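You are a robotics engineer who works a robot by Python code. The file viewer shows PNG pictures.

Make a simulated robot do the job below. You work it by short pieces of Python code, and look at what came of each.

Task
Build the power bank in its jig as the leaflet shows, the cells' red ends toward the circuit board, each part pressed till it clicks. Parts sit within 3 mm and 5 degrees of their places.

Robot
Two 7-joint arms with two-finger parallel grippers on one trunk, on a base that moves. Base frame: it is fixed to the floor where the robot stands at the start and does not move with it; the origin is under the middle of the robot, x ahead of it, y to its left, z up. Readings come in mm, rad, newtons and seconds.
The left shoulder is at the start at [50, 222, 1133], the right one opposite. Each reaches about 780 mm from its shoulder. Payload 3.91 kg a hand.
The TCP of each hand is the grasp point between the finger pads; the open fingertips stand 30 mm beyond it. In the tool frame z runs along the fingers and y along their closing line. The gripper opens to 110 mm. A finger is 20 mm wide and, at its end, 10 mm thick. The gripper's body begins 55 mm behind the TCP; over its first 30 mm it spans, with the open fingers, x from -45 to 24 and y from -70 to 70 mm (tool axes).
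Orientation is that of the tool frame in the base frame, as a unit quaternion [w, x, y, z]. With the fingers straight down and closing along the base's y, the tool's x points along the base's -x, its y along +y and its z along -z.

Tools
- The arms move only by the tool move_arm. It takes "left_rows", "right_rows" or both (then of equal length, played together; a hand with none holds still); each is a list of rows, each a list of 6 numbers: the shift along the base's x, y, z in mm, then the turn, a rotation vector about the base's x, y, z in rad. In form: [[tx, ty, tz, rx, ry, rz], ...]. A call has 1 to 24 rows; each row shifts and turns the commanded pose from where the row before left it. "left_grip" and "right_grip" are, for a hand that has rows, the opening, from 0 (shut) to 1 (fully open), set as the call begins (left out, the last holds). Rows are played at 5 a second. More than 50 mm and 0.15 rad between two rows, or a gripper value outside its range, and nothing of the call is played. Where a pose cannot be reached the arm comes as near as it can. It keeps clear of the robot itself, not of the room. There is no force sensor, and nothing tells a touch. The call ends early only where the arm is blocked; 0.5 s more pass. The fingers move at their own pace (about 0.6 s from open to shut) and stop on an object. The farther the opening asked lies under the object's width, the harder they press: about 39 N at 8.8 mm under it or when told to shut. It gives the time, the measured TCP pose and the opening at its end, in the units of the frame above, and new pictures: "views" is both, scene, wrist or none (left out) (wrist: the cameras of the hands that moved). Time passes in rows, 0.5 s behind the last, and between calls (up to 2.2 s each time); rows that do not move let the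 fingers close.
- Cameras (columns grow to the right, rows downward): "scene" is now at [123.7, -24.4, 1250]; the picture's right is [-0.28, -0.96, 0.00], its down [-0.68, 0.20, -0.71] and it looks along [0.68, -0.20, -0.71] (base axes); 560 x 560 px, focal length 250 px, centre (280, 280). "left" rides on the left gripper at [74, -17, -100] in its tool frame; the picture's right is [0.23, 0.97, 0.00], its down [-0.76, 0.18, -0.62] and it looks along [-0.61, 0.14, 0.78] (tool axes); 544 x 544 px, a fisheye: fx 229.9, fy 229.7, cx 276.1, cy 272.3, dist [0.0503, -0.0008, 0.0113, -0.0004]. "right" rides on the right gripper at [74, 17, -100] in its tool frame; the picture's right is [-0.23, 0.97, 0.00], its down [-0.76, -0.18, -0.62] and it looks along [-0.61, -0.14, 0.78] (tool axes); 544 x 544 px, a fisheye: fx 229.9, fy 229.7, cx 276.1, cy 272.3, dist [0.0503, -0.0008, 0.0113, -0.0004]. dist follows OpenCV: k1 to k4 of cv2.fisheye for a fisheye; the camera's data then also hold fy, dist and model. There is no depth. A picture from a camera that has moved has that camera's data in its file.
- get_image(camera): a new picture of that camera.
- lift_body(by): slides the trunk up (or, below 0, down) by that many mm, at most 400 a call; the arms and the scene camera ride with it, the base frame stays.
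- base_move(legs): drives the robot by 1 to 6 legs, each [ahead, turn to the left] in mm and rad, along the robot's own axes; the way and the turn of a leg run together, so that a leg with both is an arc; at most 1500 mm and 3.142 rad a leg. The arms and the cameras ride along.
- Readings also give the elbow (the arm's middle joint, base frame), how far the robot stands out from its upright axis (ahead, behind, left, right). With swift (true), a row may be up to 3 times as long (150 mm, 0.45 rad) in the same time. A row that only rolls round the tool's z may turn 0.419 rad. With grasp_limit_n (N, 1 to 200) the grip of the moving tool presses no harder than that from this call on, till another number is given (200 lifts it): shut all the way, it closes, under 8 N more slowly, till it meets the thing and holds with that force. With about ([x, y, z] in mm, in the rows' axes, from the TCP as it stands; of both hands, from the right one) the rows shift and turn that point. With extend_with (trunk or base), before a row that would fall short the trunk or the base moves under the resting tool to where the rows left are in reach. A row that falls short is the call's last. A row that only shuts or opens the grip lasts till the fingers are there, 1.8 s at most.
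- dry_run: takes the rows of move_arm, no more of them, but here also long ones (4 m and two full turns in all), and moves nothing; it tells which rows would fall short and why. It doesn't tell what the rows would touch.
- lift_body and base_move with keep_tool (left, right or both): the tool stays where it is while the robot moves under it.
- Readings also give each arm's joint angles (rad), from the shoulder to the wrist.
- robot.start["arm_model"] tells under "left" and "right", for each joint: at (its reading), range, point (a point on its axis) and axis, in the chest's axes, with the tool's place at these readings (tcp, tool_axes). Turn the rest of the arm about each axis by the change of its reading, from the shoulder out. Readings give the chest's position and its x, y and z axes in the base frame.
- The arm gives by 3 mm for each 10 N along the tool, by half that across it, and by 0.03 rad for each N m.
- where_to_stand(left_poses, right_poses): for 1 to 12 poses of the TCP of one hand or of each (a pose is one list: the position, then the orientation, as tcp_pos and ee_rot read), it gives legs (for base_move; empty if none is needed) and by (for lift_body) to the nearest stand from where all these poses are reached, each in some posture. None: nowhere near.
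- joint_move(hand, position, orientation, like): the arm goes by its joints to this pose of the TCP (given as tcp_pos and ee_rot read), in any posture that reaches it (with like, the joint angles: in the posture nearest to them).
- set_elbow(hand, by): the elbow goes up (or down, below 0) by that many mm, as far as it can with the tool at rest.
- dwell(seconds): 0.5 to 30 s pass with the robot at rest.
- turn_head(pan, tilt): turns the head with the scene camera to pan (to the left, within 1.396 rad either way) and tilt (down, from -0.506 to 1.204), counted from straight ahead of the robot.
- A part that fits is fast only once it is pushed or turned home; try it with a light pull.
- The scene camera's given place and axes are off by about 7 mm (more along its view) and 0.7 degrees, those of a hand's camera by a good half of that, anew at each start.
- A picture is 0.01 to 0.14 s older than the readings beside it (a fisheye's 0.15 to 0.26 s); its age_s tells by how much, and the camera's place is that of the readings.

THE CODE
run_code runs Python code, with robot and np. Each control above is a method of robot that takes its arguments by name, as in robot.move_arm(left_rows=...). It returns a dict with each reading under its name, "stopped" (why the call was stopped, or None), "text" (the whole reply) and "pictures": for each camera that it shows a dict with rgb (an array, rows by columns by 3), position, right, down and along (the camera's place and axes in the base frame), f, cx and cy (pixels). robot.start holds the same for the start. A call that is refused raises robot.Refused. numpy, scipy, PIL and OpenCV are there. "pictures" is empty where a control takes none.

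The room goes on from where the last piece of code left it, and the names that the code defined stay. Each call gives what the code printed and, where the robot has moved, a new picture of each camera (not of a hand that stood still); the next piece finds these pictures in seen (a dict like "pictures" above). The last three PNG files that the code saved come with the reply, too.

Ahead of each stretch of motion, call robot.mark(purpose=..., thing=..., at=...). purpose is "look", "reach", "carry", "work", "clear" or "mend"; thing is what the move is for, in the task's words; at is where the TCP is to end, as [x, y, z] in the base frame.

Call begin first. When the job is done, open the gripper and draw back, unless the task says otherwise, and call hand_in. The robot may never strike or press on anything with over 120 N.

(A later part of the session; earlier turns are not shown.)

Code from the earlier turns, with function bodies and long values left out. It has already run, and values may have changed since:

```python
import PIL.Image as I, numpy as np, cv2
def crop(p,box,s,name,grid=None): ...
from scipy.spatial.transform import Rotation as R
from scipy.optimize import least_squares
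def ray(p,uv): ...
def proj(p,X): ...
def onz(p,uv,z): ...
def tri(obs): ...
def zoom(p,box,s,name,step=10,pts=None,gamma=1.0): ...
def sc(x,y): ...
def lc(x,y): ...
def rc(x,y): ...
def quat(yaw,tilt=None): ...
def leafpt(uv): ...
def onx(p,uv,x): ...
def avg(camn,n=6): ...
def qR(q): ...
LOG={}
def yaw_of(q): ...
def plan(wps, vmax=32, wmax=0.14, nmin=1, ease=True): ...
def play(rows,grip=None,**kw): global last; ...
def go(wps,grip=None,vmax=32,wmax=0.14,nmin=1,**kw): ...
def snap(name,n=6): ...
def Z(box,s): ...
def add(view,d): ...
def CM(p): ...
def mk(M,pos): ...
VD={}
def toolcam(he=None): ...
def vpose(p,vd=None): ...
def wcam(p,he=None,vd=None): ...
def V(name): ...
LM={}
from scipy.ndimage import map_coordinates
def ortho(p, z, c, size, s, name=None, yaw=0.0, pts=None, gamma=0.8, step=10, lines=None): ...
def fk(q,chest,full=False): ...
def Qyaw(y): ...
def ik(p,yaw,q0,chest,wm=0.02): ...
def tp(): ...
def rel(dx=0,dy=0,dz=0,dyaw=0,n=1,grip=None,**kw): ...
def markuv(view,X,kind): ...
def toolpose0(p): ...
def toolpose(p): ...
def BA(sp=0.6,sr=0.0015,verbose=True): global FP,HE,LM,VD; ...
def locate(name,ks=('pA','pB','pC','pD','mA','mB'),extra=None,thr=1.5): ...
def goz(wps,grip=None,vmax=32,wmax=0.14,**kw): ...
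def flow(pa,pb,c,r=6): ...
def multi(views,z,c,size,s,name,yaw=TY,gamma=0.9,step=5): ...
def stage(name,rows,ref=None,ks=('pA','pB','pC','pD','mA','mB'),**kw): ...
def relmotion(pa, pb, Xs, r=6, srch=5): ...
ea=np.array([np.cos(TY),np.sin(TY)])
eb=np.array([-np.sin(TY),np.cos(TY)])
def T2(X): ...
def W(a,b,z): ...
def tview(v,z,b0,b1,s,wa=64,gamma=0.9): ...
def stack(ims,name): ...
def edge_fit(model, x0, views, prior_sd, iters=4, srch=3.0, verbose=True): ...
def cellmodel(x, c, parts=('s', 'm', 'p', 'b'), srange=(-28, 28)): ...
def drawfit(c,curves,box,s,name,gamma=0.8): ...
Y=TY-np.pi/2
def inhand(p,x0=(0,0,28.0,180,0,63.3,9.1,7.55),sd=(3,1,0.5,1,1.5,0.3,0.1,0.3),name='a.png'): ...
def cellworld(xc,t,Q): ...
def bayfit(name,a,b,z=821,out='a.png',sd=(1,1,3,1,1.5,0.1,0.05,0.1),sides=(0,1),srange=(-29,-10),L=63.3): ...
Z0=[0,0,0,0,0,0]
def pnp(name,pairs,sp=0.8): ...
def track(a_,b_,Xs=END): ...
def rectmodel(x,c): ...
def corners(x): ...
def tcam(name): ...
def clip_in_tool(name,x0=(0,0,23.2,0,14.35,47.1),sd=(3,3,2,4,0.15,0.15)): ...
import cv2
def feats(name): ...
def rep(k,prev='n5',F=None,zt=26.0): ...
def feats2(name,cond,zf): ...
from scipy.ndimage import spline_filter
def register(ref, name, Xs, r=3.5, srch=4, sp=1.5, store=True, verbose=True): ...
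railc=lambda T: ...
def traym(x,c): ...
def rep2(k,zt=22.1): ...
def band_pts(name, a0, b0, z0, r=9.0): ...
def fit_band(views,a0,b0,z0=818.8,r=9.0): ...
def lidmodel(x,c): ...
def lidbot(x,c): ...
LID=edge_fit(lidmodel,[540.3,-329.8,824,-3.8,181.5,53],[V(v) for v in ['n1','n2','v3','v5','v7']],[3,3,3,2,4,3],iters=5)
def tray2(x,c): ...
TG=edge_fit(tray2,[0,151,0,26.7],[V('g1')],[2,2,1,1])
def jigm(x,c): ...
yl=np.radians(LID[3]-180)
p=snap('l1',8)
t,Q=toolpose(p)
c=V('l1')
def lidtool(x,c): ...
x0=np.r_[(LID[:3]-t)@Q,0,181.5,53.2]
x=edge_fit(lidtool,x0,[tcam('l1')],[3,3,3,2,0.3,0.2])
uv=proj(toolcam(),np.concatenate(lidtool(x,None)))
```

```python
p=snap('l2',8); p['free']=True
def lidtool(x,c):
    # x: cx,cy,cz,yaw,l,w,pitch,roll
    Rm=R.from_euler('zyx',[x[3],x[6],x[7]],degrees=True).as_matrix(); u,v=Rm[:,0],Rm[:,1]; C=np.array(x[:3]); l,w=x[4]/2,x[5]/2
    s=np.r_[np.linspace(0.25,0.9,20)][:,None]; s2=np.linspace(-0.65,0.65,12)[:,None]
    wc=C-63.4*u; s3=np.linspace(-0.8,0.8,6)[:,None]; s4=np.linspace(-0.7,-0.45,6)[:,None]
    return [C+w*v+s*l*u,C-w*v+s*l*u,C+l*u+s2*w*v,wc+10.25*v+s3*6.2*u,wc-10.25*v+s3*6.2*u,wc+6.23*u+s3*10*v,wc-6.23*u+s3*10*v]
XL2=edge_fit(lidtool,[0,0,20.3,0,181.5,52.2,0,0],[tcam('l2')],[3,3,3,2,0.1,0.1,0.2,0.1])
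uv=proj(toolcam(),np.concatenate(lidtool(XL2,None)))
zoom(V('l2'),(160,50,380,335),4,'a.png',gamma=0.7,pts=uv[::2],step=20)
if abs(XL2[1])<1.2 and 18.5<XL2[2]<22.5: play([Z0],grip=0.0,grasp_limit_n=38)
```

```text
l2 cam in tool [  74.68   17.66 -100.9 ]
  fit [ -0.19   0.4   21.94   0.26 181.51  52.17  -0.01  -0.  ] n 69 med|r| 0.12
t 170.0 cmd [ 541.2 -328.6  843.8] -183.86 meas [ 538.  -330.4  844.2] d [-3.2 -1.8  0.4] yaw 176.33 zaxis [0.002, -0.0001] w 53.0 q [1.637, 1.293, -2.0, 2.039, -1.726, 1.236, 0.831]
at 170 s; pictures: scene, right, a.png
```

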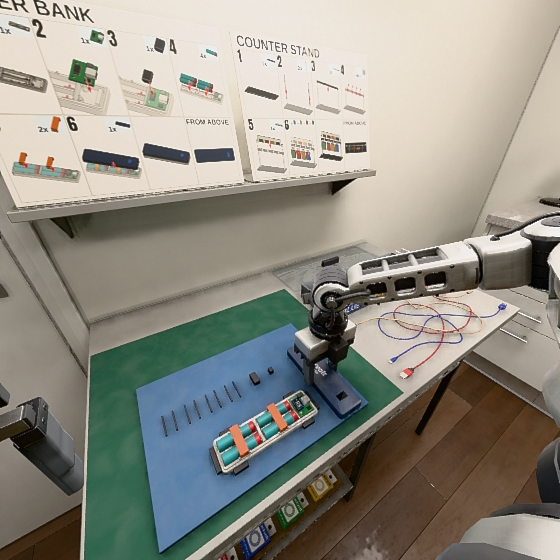

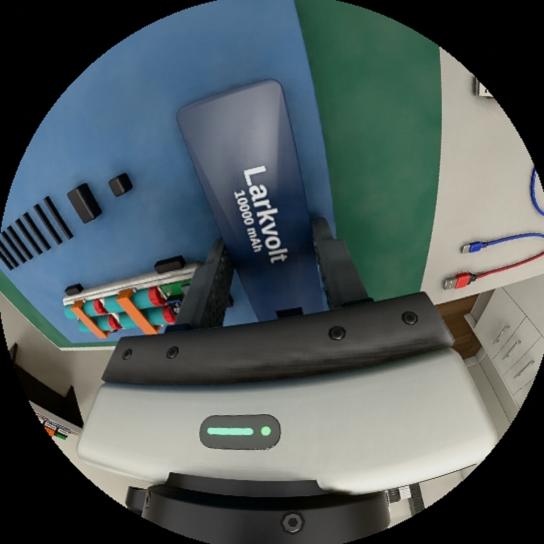

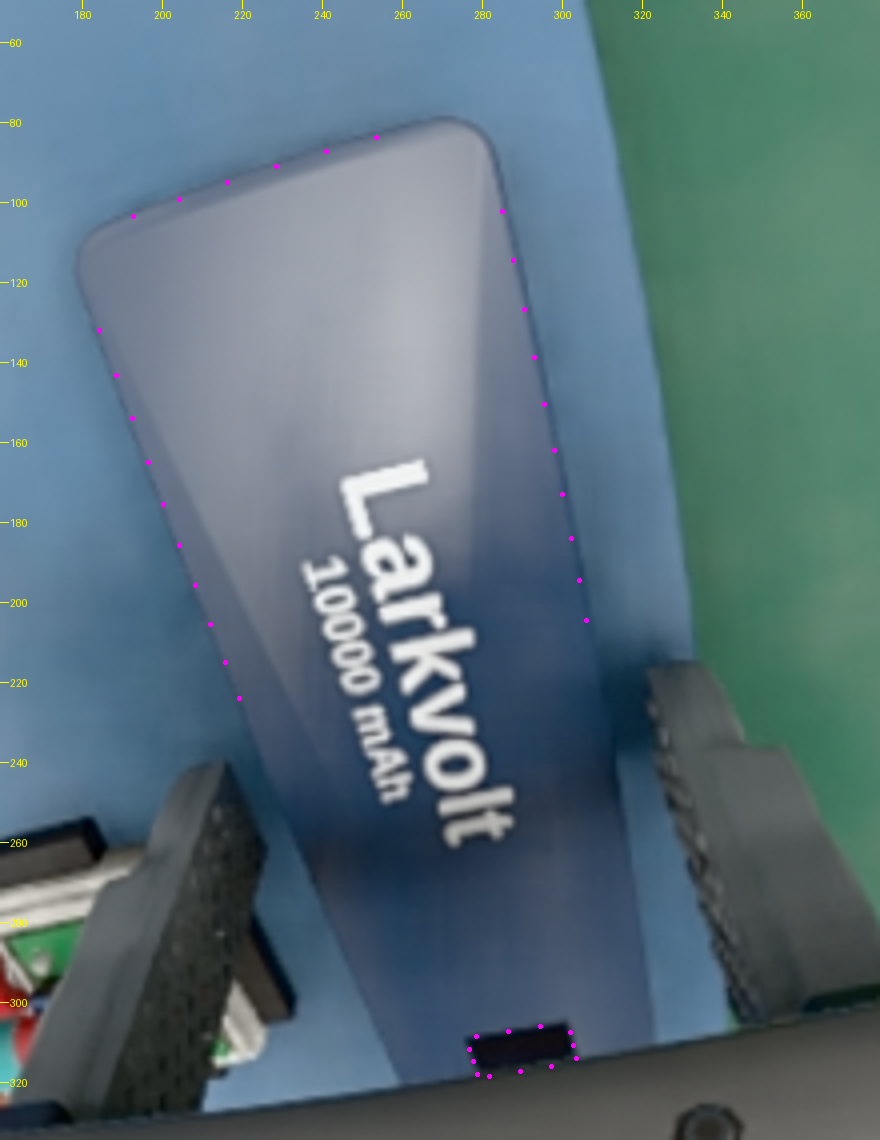

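```python
p=snap('l3',8); p['free']=True
SL=W(0,60.6,0); print(SL)
robot.mark(purpose='carry',thing='lid',at=[float(SL[0]),float(SL[1]),855])
PL=W(1.0,60.3,0)
rows,_=plan([[541,-327,876,yl+0.02],[536,-290,886,yl+0.45],[519,-195,884,Y-0.1],[PL[0],PL[1],873,Y]],vmax=28)
print(robot.dry_run(right_rows=rows+[[0,0,-30,0,0,0]])['text'][:300])
play(rows+[Z0])
```

```text
l3 cam in tool [  74.88   17.55 -100.75]
[ 515.74 -180.91    0.  ]
every row is in reach
t 173.5 cmd [ 516.72 -181.28  873.  ] -93.78 meas [ 513.9 -181.1  873.7] d [-2.82  0.18  0.7 ] yaw -93.89 zaxis [0.0014, -0.0015] w 53.0 q [1.691, 0.899, -1.965, 2.227, -1.698, 1.288, -0.173]
at 173 s; pictures: scene, right
```

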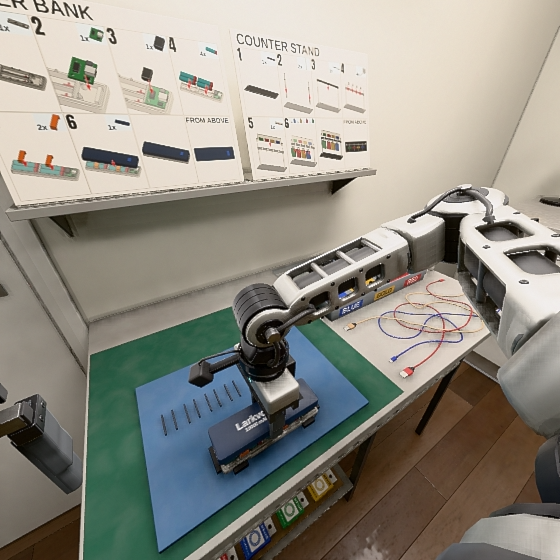

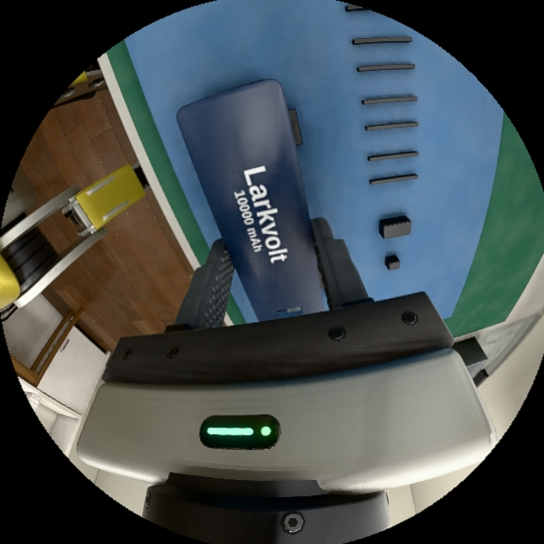

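```python
p=snap('l4',10); p['free']=True
c=V('l4')
def jigpts(): return np.array([W(-19.8,159.3,813.7),W(20.4,159.3,813.7),W(-35.1,138.2,813.7),W(35.1,138.2,813.7),W(-35.1,114.3,813.7),W(35.1,114.3,813.7)])
zoom(c,(150,40,380,335),4,'a.png',gamma=0.7,pts=proj(c,jigpts()),step=20)
```

```text
l4 cam in tool [  73.18   18.62 -100.67]
at 173 s; pictures: a.png
```

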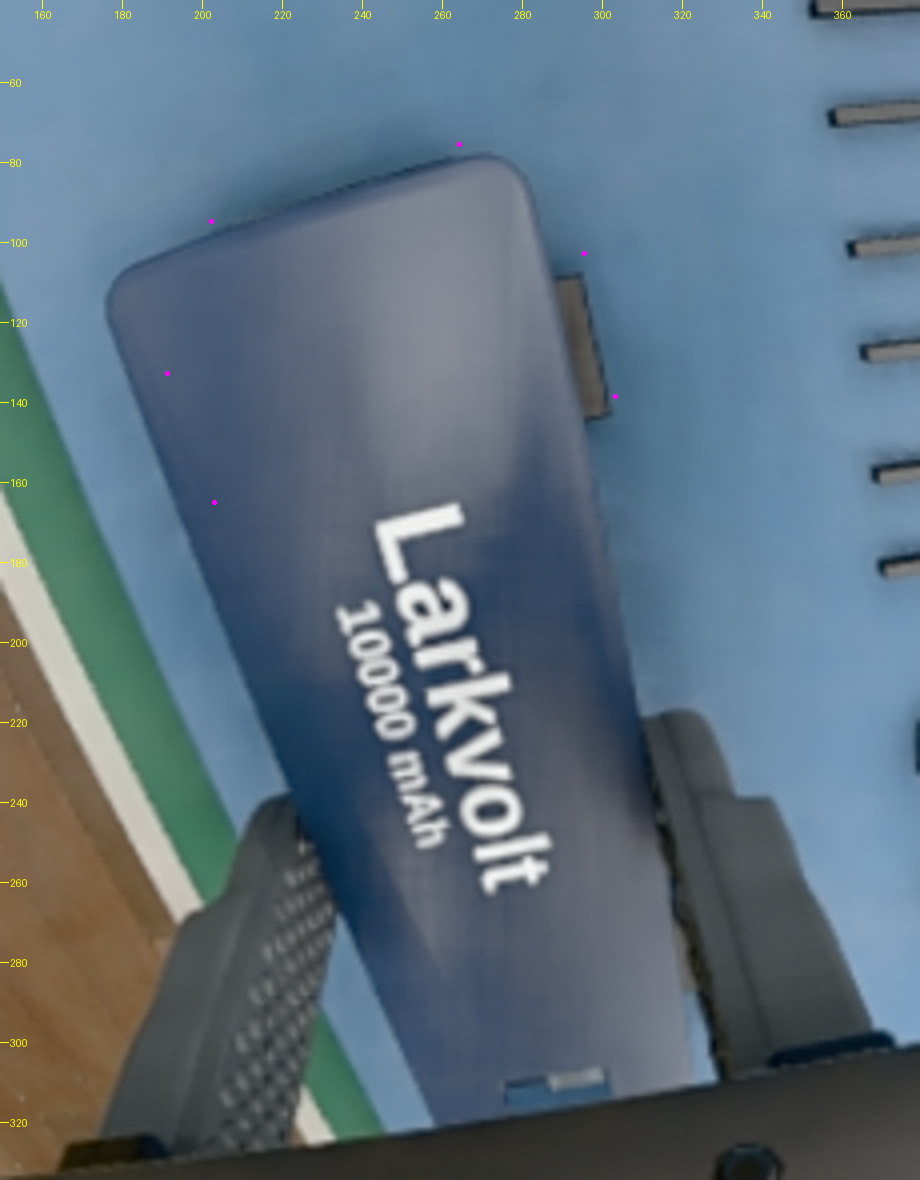

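```python
RAIL=feats2('n5',lambda T:(T[:,0]>70)&(T[:,0]<135)&(T[:,1]>-20)&(T[:,1]<200),lambda T:816.0 if T[1]<50 else 811.0)
JR=np.array([W(34.9,136.6,813.7),LM['j6']])
RG=feats2('g1',lambda T:(T[:,0]>70)&(T[:,0]<135)&(T[:,1]>-20)&(T[:,1]<200),lambda T:816.0 if T[1]<50 else 811.0)
for ref,F in [('g1',RG),('n4',RAIL),('n13',RAIL),('n5',RAIL)]:
    register(ref,'l4',np.r_[F,JR],srch=5,store=(ref=='g1'))
# lid silhouette in tool frame, and the tray silhouette by the same method
def lidsil(x,c):
    Rm=R.from_euler('zyx',[x[3],x[6],x[7]],degrees=True).as_matrix(); u,v=Rm[:,0],Rm[:,1]; C=np.array(x[:3]); l,w=x[4]/2,x[5]/2
    s=np.r_[np.linspace(0.25,0.9,20),np.linspace(-0.62,-0.3,8)][:,None]; s1=np.r_[np.linspace(0.25,0.5,8),np.linspace(0.8,0.9,4)][:,None]; s2=np.linspace(-0.65,0.65,12)[:,None]
    return [C+w*v+s1*l*u,C-w*v+s[:20]*l*u,C-w*v+s[20:]*l*u,C+l*u+s2*w*v]
for k in ['l2','l3','l4']:
    edge_fit(lidsil,[0,0,21.5,0,181.5,53,0,0],[tcam(k)],[3,3,0.01,2,0.01,2,0.01,0.01],srch=4)
ims=[zoom(V(k),(168,70,300,135),8,'a.png',gamma=0.7) for k in ['l2','l4']]
o=I.new('RGB',(1056,1040)); o.paste(ims[0],(0,0)); o.paste(ims[1],(0,520)); o.save('a.png')
```

```text
l4 <- g1 n 20 tool [  0.6   62.78 873.81] -cmd [-0.24  2.51  0.81] yaw -94.14 zax [-0.0012, -0.0031] res 0.16
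l4 <- n4 n 19 tool [  0.52  61.49 873.58] -cmd [-0.4   1.22  0.58] yaw -94.09 zax [0.002, -0.0001] res 0.13
l4 <- n13 n 19 tool [  0.46  61.47 873.78] -cmd [-0.46  1.2   0.78] yaw -94.25 zax [0.0015, -0.0013] res 0.14
l4 <- n5 n 19 tool [  0.44  61.52 873.72] -cmd [-0.48  1.26  0.72] yaw -94.26 zax [0.002, -0.0014] res 0.16
  fit [ -0.29   0.64  21.5    0.63 181.5   53.08  -0.     0.  ] n 50 med|r| 0.13
  fit [  0.14  -0.77  21.5    0.68 181.5   52.66  -0.     0.  ] n 38 med|r| 0.15
  fit [  0.06  -0.28  21.5    0.15 181.5   54.1   -0.    -0.  ] n 46 med|r| 0.1
at 173 s; pictures: a.png
```

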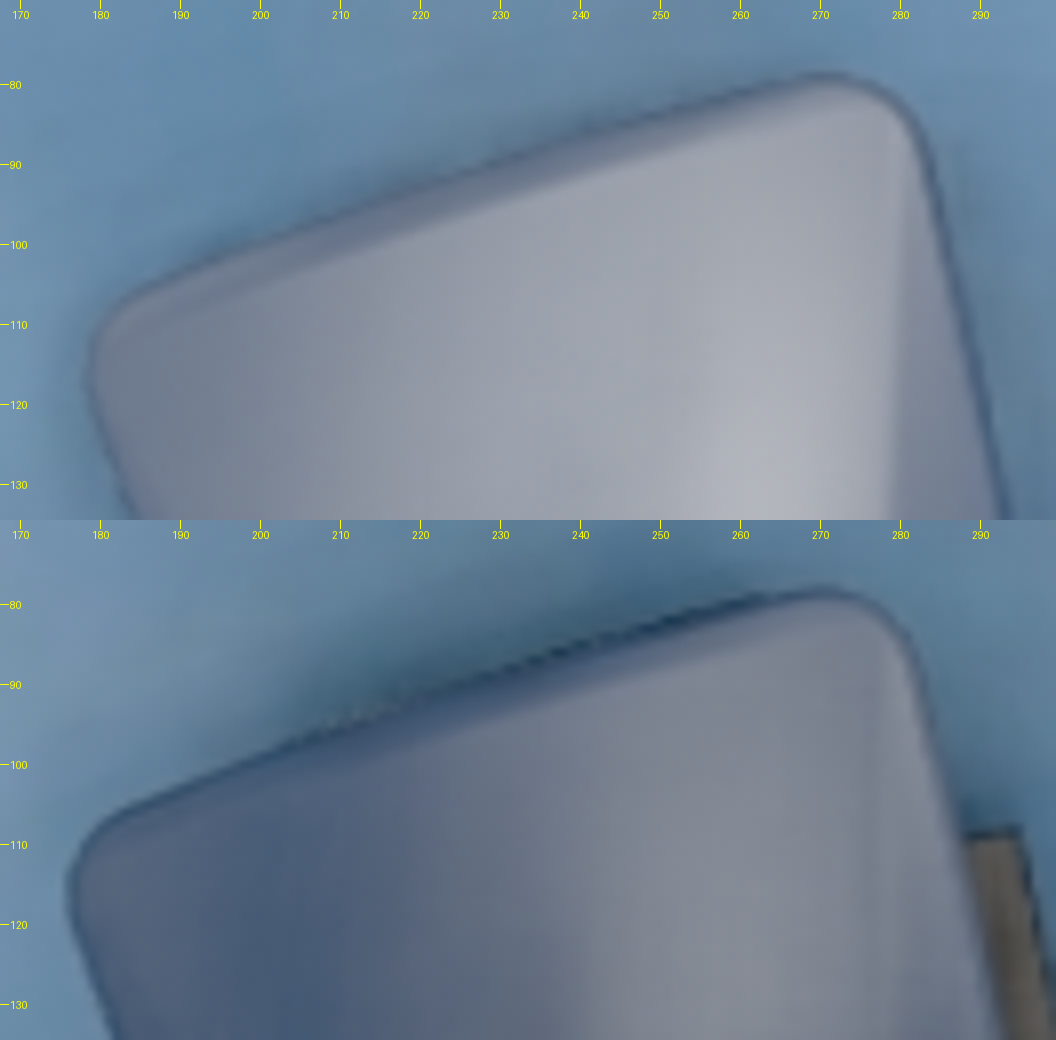

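```python
def lid_feats(name,zt):
    c=tcam(name); g=np.array(c['rgb'],np.float32).mean(-1)
    P=cv2.goodFeaturesToTrack(g,300,0.03,4,blockSize=3).reshape(-1,2).astype(float)
    X=onz(c,P,zt); m=(np.abs(X[:,1])<15)&(X[:,0]>-20)&(X[:,0]<60)
    return X[m]
LF=lid_feats('l2',21.5); print(len(LF))
def lid_motion(ref,name,Xs=LF,r=2.0):
    tc=toolcam(); A=spline_filter(np.array(LOG[ref]['rgb'],float).min(-1),3); B=spline_filter(np.array(LOG[name]['rgb'],float).min(-1),3)
    g=np.arange(-r,r+.01,0.4); G=np.stack(np.meshgrid(g,g,[0.0],indexing='ij'),-1).reshape(-1,3); U=[]
    for X in Xs:
        ua=proj(tc,X+G); a=map_coordinates(A,[ua[:,1],ua[:,0]],order=3,prefilter=False); a=(a-a.mean())/a.std()
        def res(d):
            b=map_coordinates(B,[ua[:,1]+d[1],ua[:,0]+d[0]],order=3,prefilter=False); return (b-b.mean())/(b.std()+1e-6)-a
        best=min(([x,y] for x in range(-3,4) for y in range(-3,4)),key=lambda d:(res(d)**2).sum())
        U.append(proj(tc,X)[0]+least_squares(res,np.array(best,float)+0.01).x)
    U=np.array(U); C=np.array([0,0,21.5])
    f=lambda x:np.r_[(proj(tc,(Xs-C)@R.from_rotvec(np.radians(x[3:])).as_matrix().T+C+x[:3])-U).ravel()/0.1,x[3]/0.7,x[0]/0.7]
    s=least_squares(f,np.zeros(6),loss='soft_l1'); J=s.jac; sd=np.sqrt(np.diag(np.linalg.inv(J.T@J)))
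    print(ref,'->',name,'shift',s.x[:3].round(2),'roll,pitch,yaw',s.x[3:].round(2),'sd',sd.round(2),'res %.2f'%(np.median(np.abs(s.fun))*0.1)); return s.x
for k in ['l3','l4']: lid_motion('l2',k)
c=V('l4'); t,Q=vpose(LOG['l4'],VD['l4'])
e=np.array([t+Q@[90.9,y,21.5] for y in (-15,0,15)]); print([T2(x).tolist() for x in e]); print([T2(x).tolist() for x in onz(c,proj(c,e),813.7)])
zoom(c,(195,72,275,107),13,'a.png',gamma=0.6,pts=np.r_[proj(c,e),proj(c,np.array([W(a,159.94,813.7) for a in (-19,-10,0,10,19)]))])
```

```text
60
l2 -> l3 shift [ 0.1  -0.54 -1.74] roll,pitch,yaw [-0.02 -0.05  0.02] sd [0.06 0.03 0.1  0.2  0.16 0.04] res 0.04
l2 -> l4 shift [ 0.08 -0.55 -1.69] roll,pitch,yaw [-0.02 -0.06  0.02] sd [0.06 0.03 0.1  0.21 0.16 0.04] res 0.04
[[-13.86, 153.71, 852.03], [1.14, 153.61, 852.02], [16.14, 153.52, 852.0]]
[[-25.15, 158.99, 813.7], [-5.42, 158.87, 813.7], [14.3, 158.74, 813.7]]
at 173 s; pictures: a.png
```

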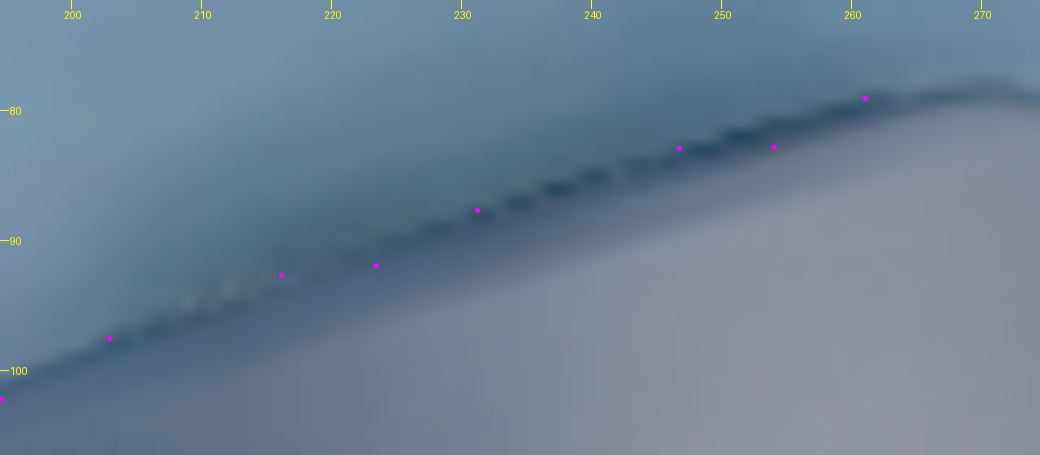

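```python
ZL=19.7
def rep3(k):
    t,Q=register('g1',k,np.r_[RG,JR],srch=5)
    m=lid_motion('l2',k); Rm=R.from_rotvec(np.radians(m[3:])).as_matrix()
    L0=lambda x,y,z: Rm@(R.from_euler('z',0.2,degrees=True).as_matrix()@np.array([x,y,z]))+np.array([-0.05,0.4,21.4])+m[:3]
    f=lambda x,y,z: T2(t+Q@L0(x,y,z))
    print(' lid bottom: far end',f(91.15,0,16),'centre',f(0,0,16),'near end',f(-91.15,0,16),' | tray far a %.2f, near a %.2f, far end b 151.5'%(TG[0]-np.radians(TG[2])*91,TG[0]+np.radians(TG[2])*91))
    return t,Q
rep3('l4')
d=-0.4*ea-2.3*eb
play([[d[0],d[1],-2.5,0,0,np.radians(0.4)],[0,0,-3.0,0,0,0],Z0,Z0])
p=snap('l5',10); rep3('l5')
```

```text
l4 <- g1 n 20 tool [  0.59  62.77 873.81] -cmd [-0.24  2.49  0.81] yaw -94.14 zax [-0.0011, -0.003] res 0.17
l2 -> l4 shift [ 0.08 -0.55 -1.69] roll,pitch,yaw [-0.02 -0.06  0.02] sd [0.06 0.03 0.1  0.21 0.16 0.04] res 0.04
 lid bottom: far end [  1.33 153.82 837.72] centre [  0.41  62.68 838.1 ] near end [ -0.5  -28.47 838.48]  | tray far a 0.18, near a -0.37, far end b 151.5
t 174.3 cmd [ 516.17 -183.55  867.5 ] -93.38 meas [ 513.7 -183.3  868.1] d [-2.47  0.25  0.6 ] yaw -93.32 zaxis [0.0014, -0.0015] w 53.0 q [1.679, 0.909, -1.976, 2.224, -1.716, 1.278, -0.188]
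l5 cam in tool [  70.44   18.38 -100.47]
l5 <- g1 n 18 tool [  0.29  58.97 868.44] -cmd [-0.25  0.98  0.94] yaw -93.58 zax [-0.0012, -0.004] res 0.20
l2 -> l5 shift [ 0.08 -0.55 -1.7 ] roll,pitch,yaw [-0.02 -0.05  0.02] sd [0.06 0.03 0.1  0.21 0.17 0.04] res 0.04
 lid bottom: far end [  0.14 149.99 832.29] centre [  0.11  58.84 832.74] near end [  0.08 -32.31 833.19]  | tray far a 0.18, near a -0.37, far end b 151.5
at 174 s; pictures: scene, right
```

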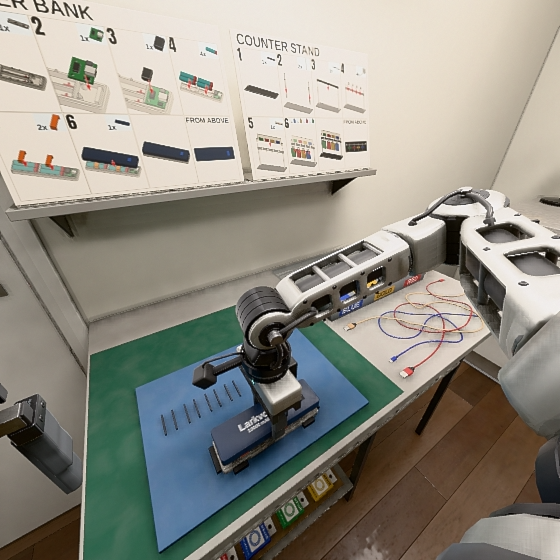

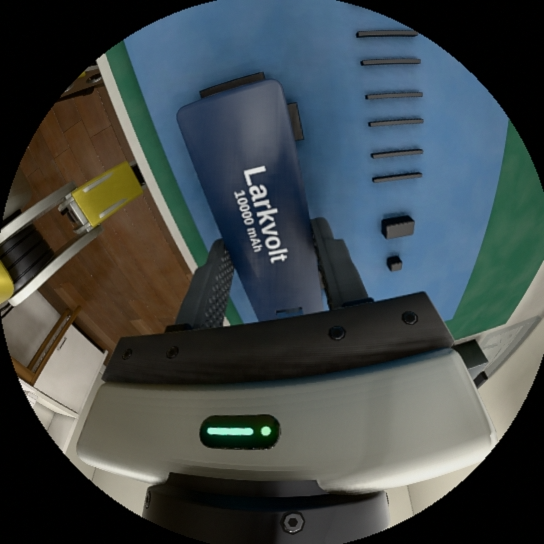

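```python
def jig2(x,c):
    return [np.array([W(x[0],b,813.7) for b in np.linspace(117,134,8)]),np.array([W(a,x[1],813.7) for a in np.linspace(-16,16,12)]),np.array([W(x[2],b,813.7) for b in np.linspace(156.0,158.8,4)]),np.array([W(x[3],b,813.7) for b in np.linspace(156.0,158.8,4)])]
J0=edge_fit(jig2,[35,159.9,-19.8,20.4],[V('g1')],[2]*4)
edge_fit(jig2,J0,[V('l5')],[2]*4)
d=1.1*eb-0.1*ea
play([[d[0],d[1],-1.5,0,0,0],[0,0,-3.0,0,0,0],[0,0,-3.0,0,0,0],Z0,Z0])
p=snap('l6',10); rep3('l6'); edge_fit(jig2,J0,[V('l6')],[2]*4)
zoom(V('l6'),(165,55,325,165),7,'a.png',gamma=0.6)
```

```text
fit [ 35.16 159.94 -20.1   20.45] n 28 med|r| 0.08
  fit [ 35.19 160.17 -20.25  20.22] n 28 med|r| 0.07
t 175.4 cmd [ 516.14 -182.44  860.  ] -93.38 meas [ 512.8 -183.8  859. ] d [-3.34 -1.36 -1.  ] yaw -93.32 zaxis [0.0014, -0.0015] w 53.0 q [1.66, 0.902, -1.983, 2.22, -1.738, 1.265, -0.18]
l6 cam in tool [  72.74   18.45 -101.67]
l6 <- g1 n 16 tool [ -1.02  59.5  859.79] -cmd [-1.49  0.5  -0.21] yaw -93.52 zax [-0.0009, -0.003] res 0.17
l2 -> l6 shift [ 0.08 -0.55 -1.7 ] roll,pitch,yaw [-0.02 -0.05  0.02] sd [0.06 0.03 0.1  0.21 0.17 0.04] res 0.04
 lid bottom: far end [ -1.25 150.56 823.72] centre [ -1.19  59.41 824.09] near end [ -1.13 -31.74 824.45]  | tray far a 0.18, near a -0.37, far end b 151.5
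  fit [ 35.17 159.9  -20.28  20.14] n 28 med|r| 0.09
at 175 s; pictures: scene, right, a.png
```

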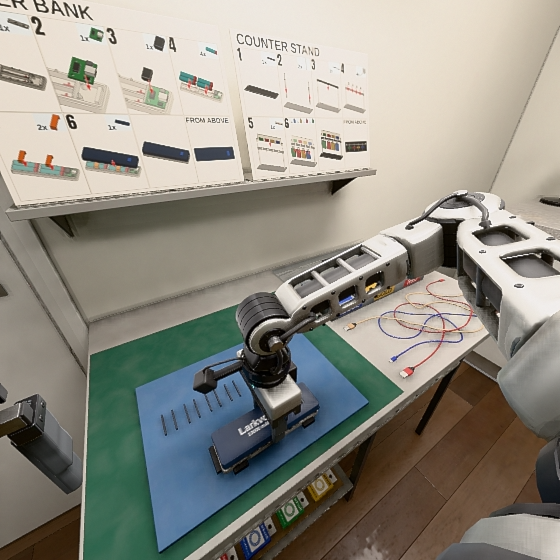

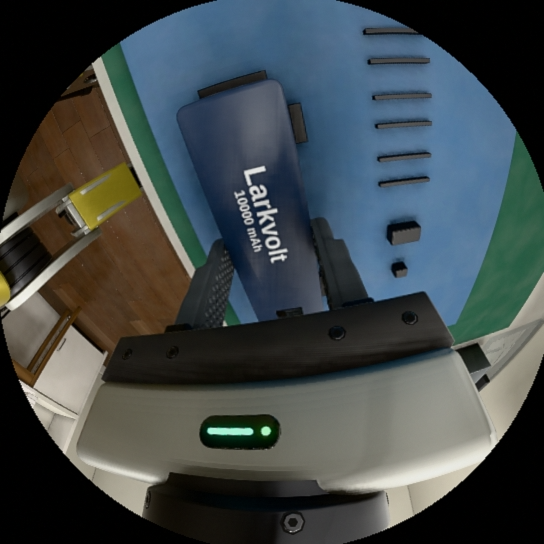

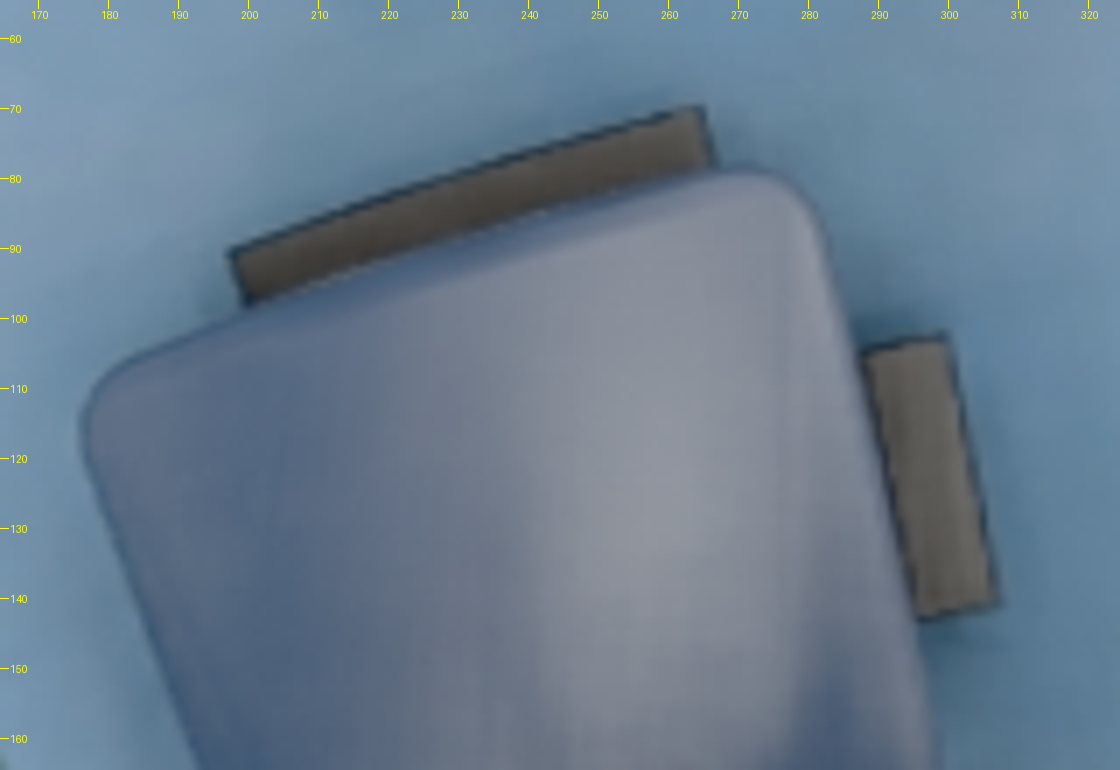

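```python
d=0.7*eb+1.0*ea
play([[d[0],d[1],-0.8,0,0,np.radians(-0.2)],[0,0,-1.9,0,0,0],Z0,Z0])
p=snap('l7',10); rep3('l7'); edge_fit(jig2,J0,[V('l7')],[2]*4)
```

```text
t 176.3 cmd [ 517.19 -181.81  857.3 ] -93.58 meas [ 514.8 -184.   857.9] d [-2.39 -2.19  0.6 ] yaw -93.32 zaxis [0.0014, -0.0015] w 53.0 q [1.655, 0.897, -1.984, 2.211, -1.744, 1.262, -0.183]
l7 cam in tool [ 73.52  17.9  -99.28]
l7 <- g1 n 18 tool [  0.49  60.15 857.52] -cmd [-0.98  0.41  0.22] yaw -93.57 zax [-0.0013, -0.0017] res 0.20
l2 -> l7 shift [ 0.08 -0.55 -1.69] roll,pitch,yaw [-0.02 -0.06  0.01] sd [0.06 0.03 0.1  0.21 0.17 0.04] res 0.04
 lid bottom: far end [  0.31 151.24 821.55] centre [  0.3   60.09 821.81] near end [  0.3  -31.06 822.08]  | tray far a 0.18, near a -0.37, far end b 151.5
  fit [ 35.17 160.09 -20.36  20.14] n 28 med|r| 0.1
at 176 s; pictures: scene
```

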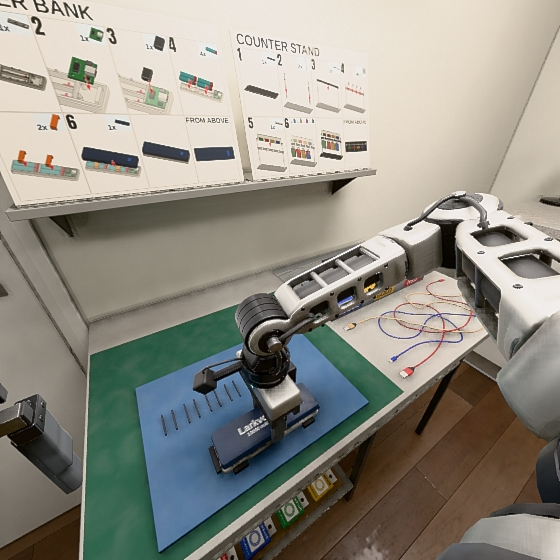

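```python
d=0.3*eb-0.1*ea
play([[d[0],d[1],-1.0,0,0,np.radians(-0.2)],[0,0,-1.8,0,0,0],[0,0,-1.8,0,0,0],Z0,Z0])
p=snap('l8',10); rep3('l8'); edge_fit(jig2,J0,[V('l8')],[2]*4)
```

```text
t 177.4 cmd [ 517.11 -181.5   852.7 ] -93.78 meas [ 514.8 -182.6  852.1] d [-2.31 -1.1  -0.6 ] yaw -93.65 zaxis [0.0, 0.0] w 53.0 q [1.642, 0.894, -1.988, 2.206, -1.754, 1.255, -0.175]
l8 cam in tool [  72.11   18.25 -102.3 ]
l8 <- g1 n 18 tool [  0.19  60.37 853.87] -cmd [-1.19  0.35  1.17] yaw -93.95 zax [-0.0021, -0.0019] res 0.17
l2 -> l8 shift [ 0.08 -0.56 -1.7 ] roll,pitch,yaw [-0.02 -0.05  0.02] sd [0.06 0.03 0.1  0.21 0.17 0.04] res 0.04
 lid bottom: far end [  0.58 151.47 817.9 ] centre [ -0.04  60.32 818.17] near end [ -0.65 -30.83 818.44]  | tray far a 0.18, near a -0.37, far end b 151.5
  fit [ 35.18 160.14 -20.35  20.19] n 28 med|r| 0.08
at 177 s; pictures: scene, right
```

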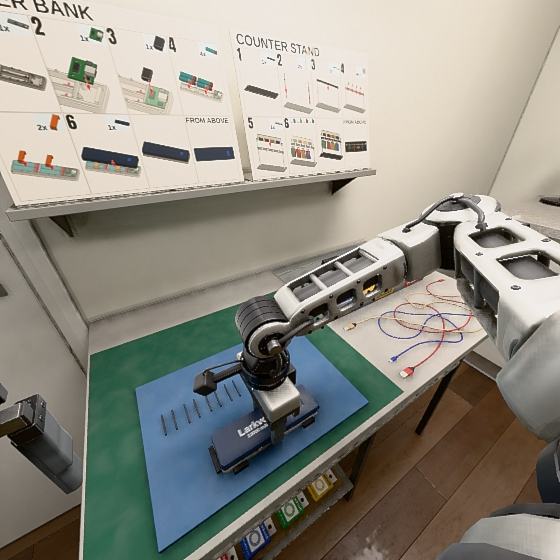

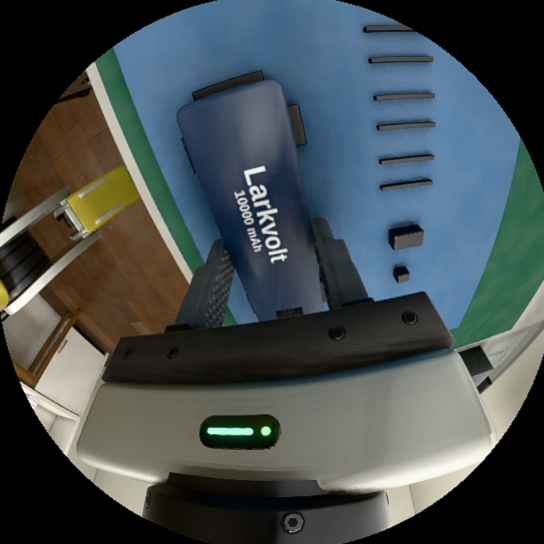

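```python
robot.mark(purpose='work',thing='lid',at=[float(SL[0]),float(SL[1]),852])
play([[0,0,-3.6,0,0,0],[0,0,-3.6,0,0,0],[0,0,-3.6,0,0,0],Z0,Z0])
p=snap('l9',10); rep3('l9'); edge_fit(jig2,J0,[V('l9')],[2]*4)
ps=avg('scene',12); zoom(ps,(195,370,335,485),8,'a.png',gamma=0.8)
```

```text
t 178.5 cmd [ 517.11 -181.5   841.9 ] -93.78 meas [ 514.9 -182.1  851.8] d [-2.21 -0.6   9.9 ] yaw -93.65 zaxis [0.0028, -0.0001] w 53.0 q [1.637, 0.892, -1.984, 2.199, -1.754, 1.255, -0.178]
l9 cam in tool [  72.7    19.8  -101.94]
l9 <- g1 n 18 tool [  0.16  60.62 853.37] -cmd [-1.2   0.6  11.47] yaw -93.89 zax [-0.0015, -0.0014] res 0.15
l2 -> l9 shift [ 0.08 -0.56 -1.7 ] roll,pitch,yaw [-0.02 -0.06  0.01] sd [0.06 0.03 0.1  0.21 0.17 0.04] res 0.04
 lid bottom: far end [  0.47 151.74 817.45] centre [ -0.05  60.59 817.67] near end [ -0.57 -30.56 817.89]  | tray far a 0.18, near a -0.37, far end b 151.5
  fit [ 35.15 160.13 -20.46  20.14] n 28 med|r| 0.06
at 179 s; pictures: scene, a.png
```

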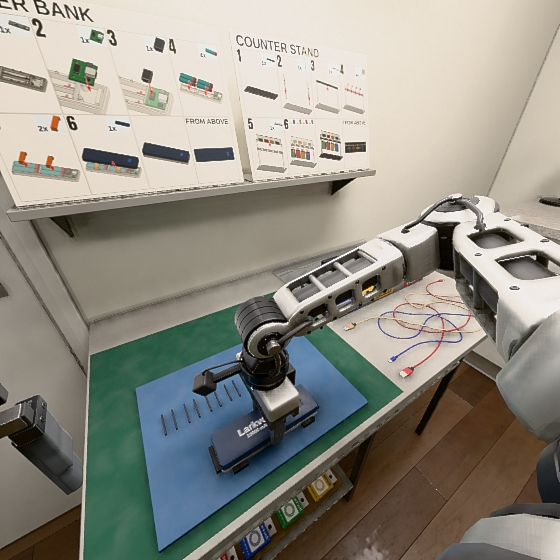

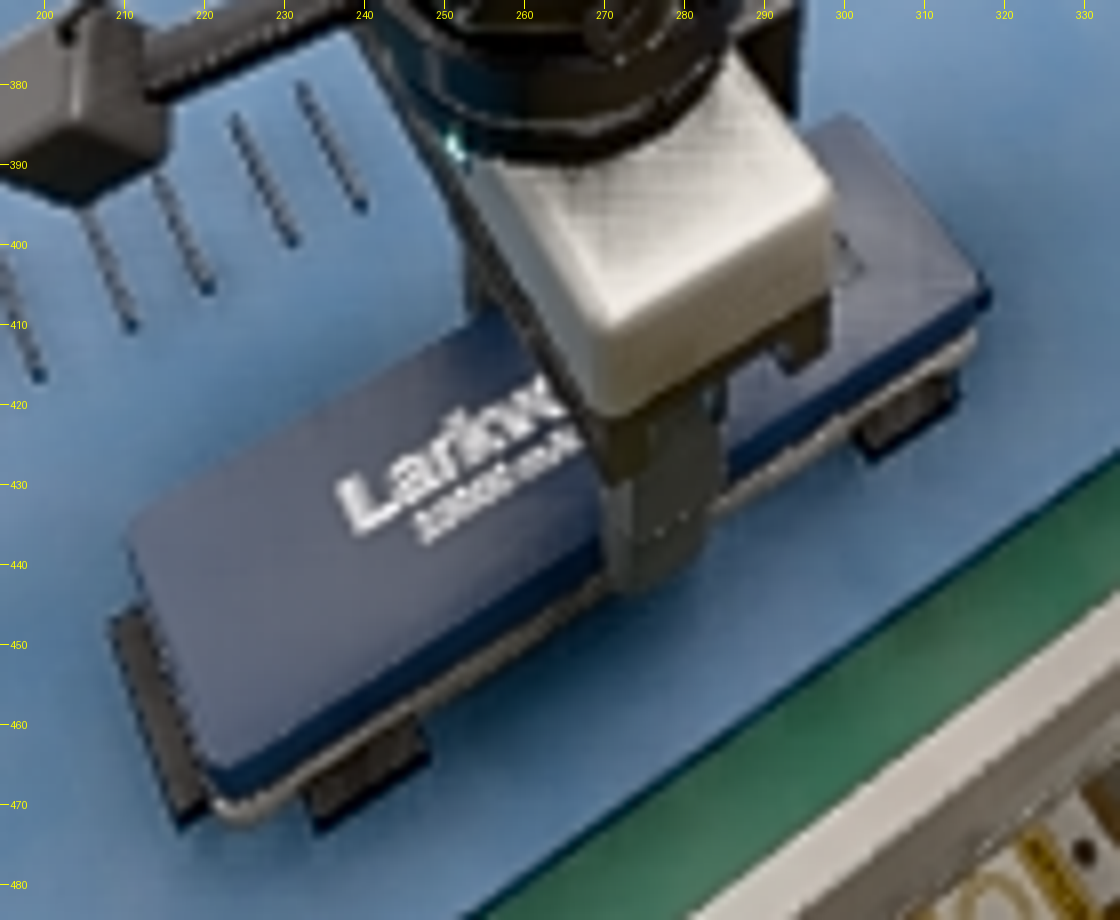

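```python
play([[0,0,-2.6,0,0,0],[0,0,-2.6,0,0,0],Z0,Z0])
p=snap('l10',10); rep3('l10'); edge_fit(jig2,J0,[V('l10')],[2]*4)
for a_,b_ in [('l8','l9'),('l9','l10')]: print(relmotion(LOG[a_],LOG[b_],np.r_[RG[np.hypot(*(proj(V(a_),RG)-[276,272]).T)<250],JR,jigpts()[:2]],r=4,srch=4))
```

```text
t 179.4 cmd [ 517.11 -181.5   836.7 ] -93.78 meas [ 514.4 -182.2  853.4] d [-2.71 -0.7  16.7 ] yaw -93.65 zaxis [0.0014, -0.0015] w 53.0 q [1.635, 0.89, -1.983, 2.197, -1.756, 1.257, -0.178]
l10 cam in tool [  73.08   20.03 -100.17]
l10 <- g1 n 17 tool [  0.22  60.95 853.41] -cmd [-1.12  0.93 16.71] yaw -93.88 zax [-0.0019, -0.0036] res 0.17
l2 -> l10 shift [ 0.06 -0.57 -1.72] roll,pitch,yaw [ 0.03 -0.    0.  ] sd [0.06 0.03 0.1  0.21 0.17 0.04] res 0.04
 lid bottom: far end [  0.47 151.98 817.39] centre [ -0.02  60.83 817.73] near end [ -0.5  -30.32 818.07]  | tray far a 0.18, near a -0.37, far end b 151.5
  fit [ 35.16 160.15 -20.46  20.15] n 28 med|r| 0.06
(array([ 0.04,  0.31, -0.5 ]), array([-0.04,  0.01,  0.03]), np.float64(0.07160795242406968))
(array([0.08, 0.24, 0.11]), array([-0.09,  0.06,  0.02]), np.float64(0.06391535339361092))
at 179 s; pictures: scene
```

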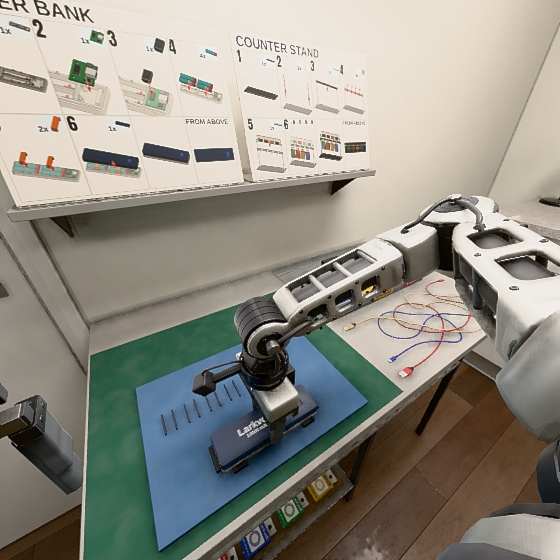

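```python
ps0=avg('scene',16)
play([[0,0,6,0,0,0],[0,0,6,0,0,0],[0,0,4.7,0,0,0],[0,0,2.5,0,0,0],Z0,Z0])
p=snap('l11',10); rep3('l11'); edge_fit(jig2,J0,[V('l11')],[2]*4)
ps1=avg('scene',16)
ims=[zoom(V(k),(268,298,312,326),20,'a.png',gamma=0.6) for k in ['l7','l8','l10','l11']]
o=I.new('RGB',(1760,1120))
for i,im in enumerate(ims): o.paste(im,((i%2)*880,(i//2)*560))
o.resize((1320,840)).save('a.png')
ims=[zoom(q,(200,425,280,480),12,'b.png',gamma=0.8) for q in [ps0,ps1]]
o=I.new('RGB',(960,1320)); o.paste(ims[0],(0,0)); o.paste(ims[1],(0,660)); o.save('b.png')
```

```text
t 180.7 cmd [ 517.11 -181.5   855.9 ] -93.78 meas [ 515.1 -182.   854.1] d [-2.01 -0.5  -1.8 ] yaw -93.73 zaxis [-0.0016, -0.007] w 53.0 q [1.639, 0.89, -1.977, 2.204, -1.751, 1.267, -0.171]
l11 cam in tool [  72.67   18.85 -101.04]
l11 <- g1 n 18 tool [  0.33  60.91 854.64] -cmd [-1.01  0.88 -1.26] yaw -93.87 zax [-0.0042, -0.0055] res 0.17
l2 -> l11 shift [ 0.06 -0.56 -1.75] roll,pitch,yaw [0.01 0.05 0.  ] sd [0.06 0.03 0.1  0.21 0.17 0.04] res 0.04
 lid bottom: far end [  0.51 151.88 818.54] centre [  0.03  60.73 818.99] near end [ -0.44 -30.42 819.44]  | tray far a 0.18, near a -0.37, far end b 151.5
  fit [ 35.15 160.04 -20.39  20.16] n 28 med|r| 0.07
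at 181 s; pictures: scene, a.png, b.png
```

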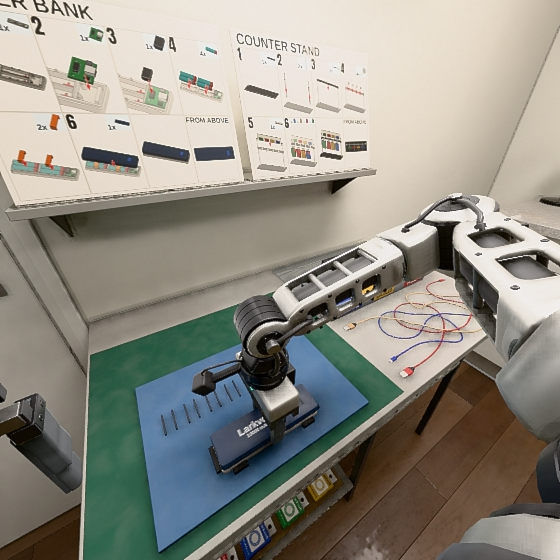

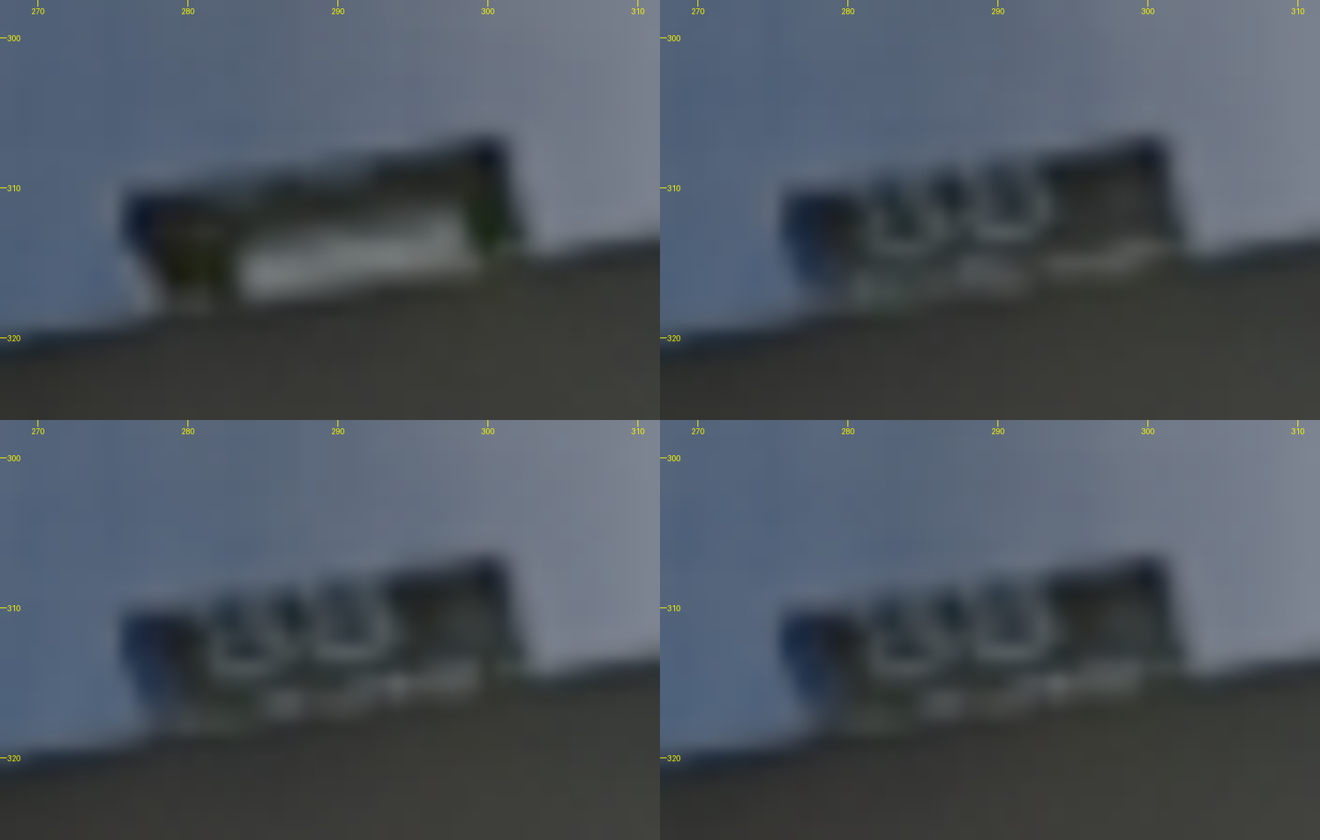

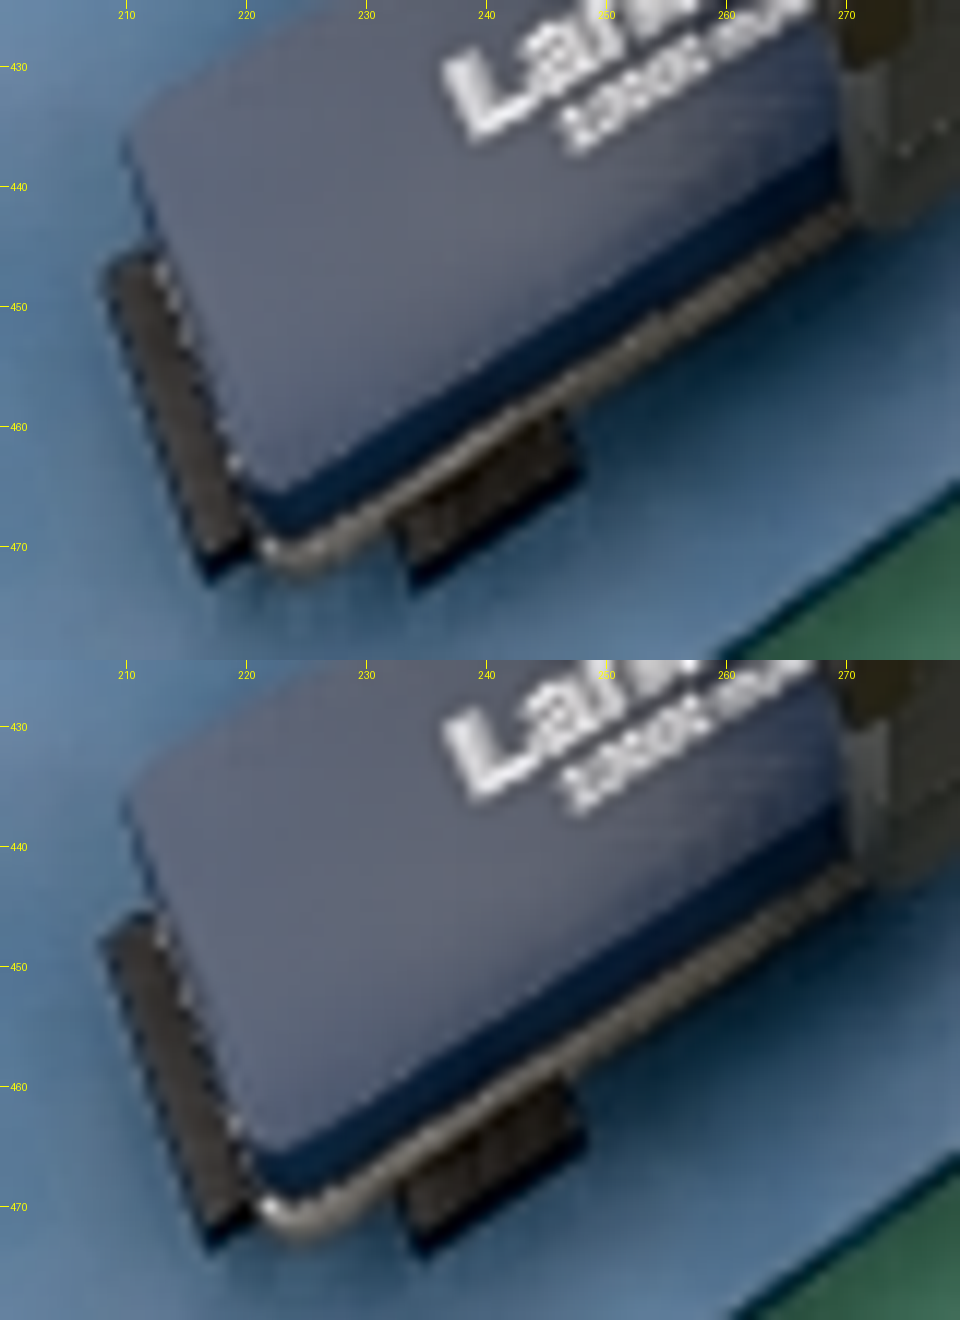

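```python
def winflow(a_,b_):
    A=np.array(LOG[a_]['rgb'],float).mean(-1); B=spline_filter(np.array(LOG[b_]['rgb'],float).mean(-1),3)
    uu,vv=np.meshgrid(np.arange(281,296),np.arange(0,6)); vv=vv+np.round(311.5-(uu-281)*0.17).astype(int)
    a=A[vv,uu].ravel(); a=(a-a.mean())/a.std()
    def res(d):
        b=map_coordinates(B,[vv.ravel()+d[1],uu.ravel()+d[0]],order=3,prefilter=False); return (b-b.mean())/b.std()-a
    s=least_squares(res,[0.01,0.01]); return s.x.round(2),(s.fun**2).mean().round(3)
for a_,b_ in [('l8','l9'),('l9','l10'),('l10','l11')]: print(a_,b_,winflow(a_,b_))
tc=toolcam(); print('px per mm of separation',proj(tc,[[-64,0,24.0]])-proj(tc,[[-64,0,23.0]]))
```

```text
l8 l9 (array([0.19, 0.13]), np.float64(0.363))
l9 l10 (array([0.08, 0.03]), np.float64(0.111))
l10 l11 (array([ 0.01, -0.03]), np.float64(0.008))
px per mm of separation [[-0.06 -0.93]]
at 181 s; pictures: none, as the robot has not moved
```

```python
robot.mark(purpose='clear',thing='lid',at=[470,-250,985])
play([[0,0,-2.9,0,0,0]])
rows,_=plan([[517,-182,892,Y],[500,-205,945,Y],[470,-250,985,Y]],vmax=34)
print(robot.dry_run(right_rows=rows)['text'][:200])
play([Z0]+rows,grip=80/110)
```

```text
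t 181.4 cmd [ 517.11 -181.5   853.  ] -93.78 meas [ 514.7 -181.3  853.2] d [-2.41  0.2   0.2 ] yaw -93.65 zaxis [-0.0001, -0.0028] w 53.0 q [1.614, 0.885, -1.988, 2.194, -1.778, 1.248, -0.171]
every row is in reach
t 183.5 cmd [ 470. -250.  985.] -93.78 meas [ 469.4 -251.3  986.6] d [-0.6 -1.3  1.6] yaw -93.65 zaxis [0.0014, -0.0015] w 80.2 q [1.922, 1.285, -1.775, 2.423, -1.408, 1.585, -0.379]
at 183 s; pictures: scene, right
```

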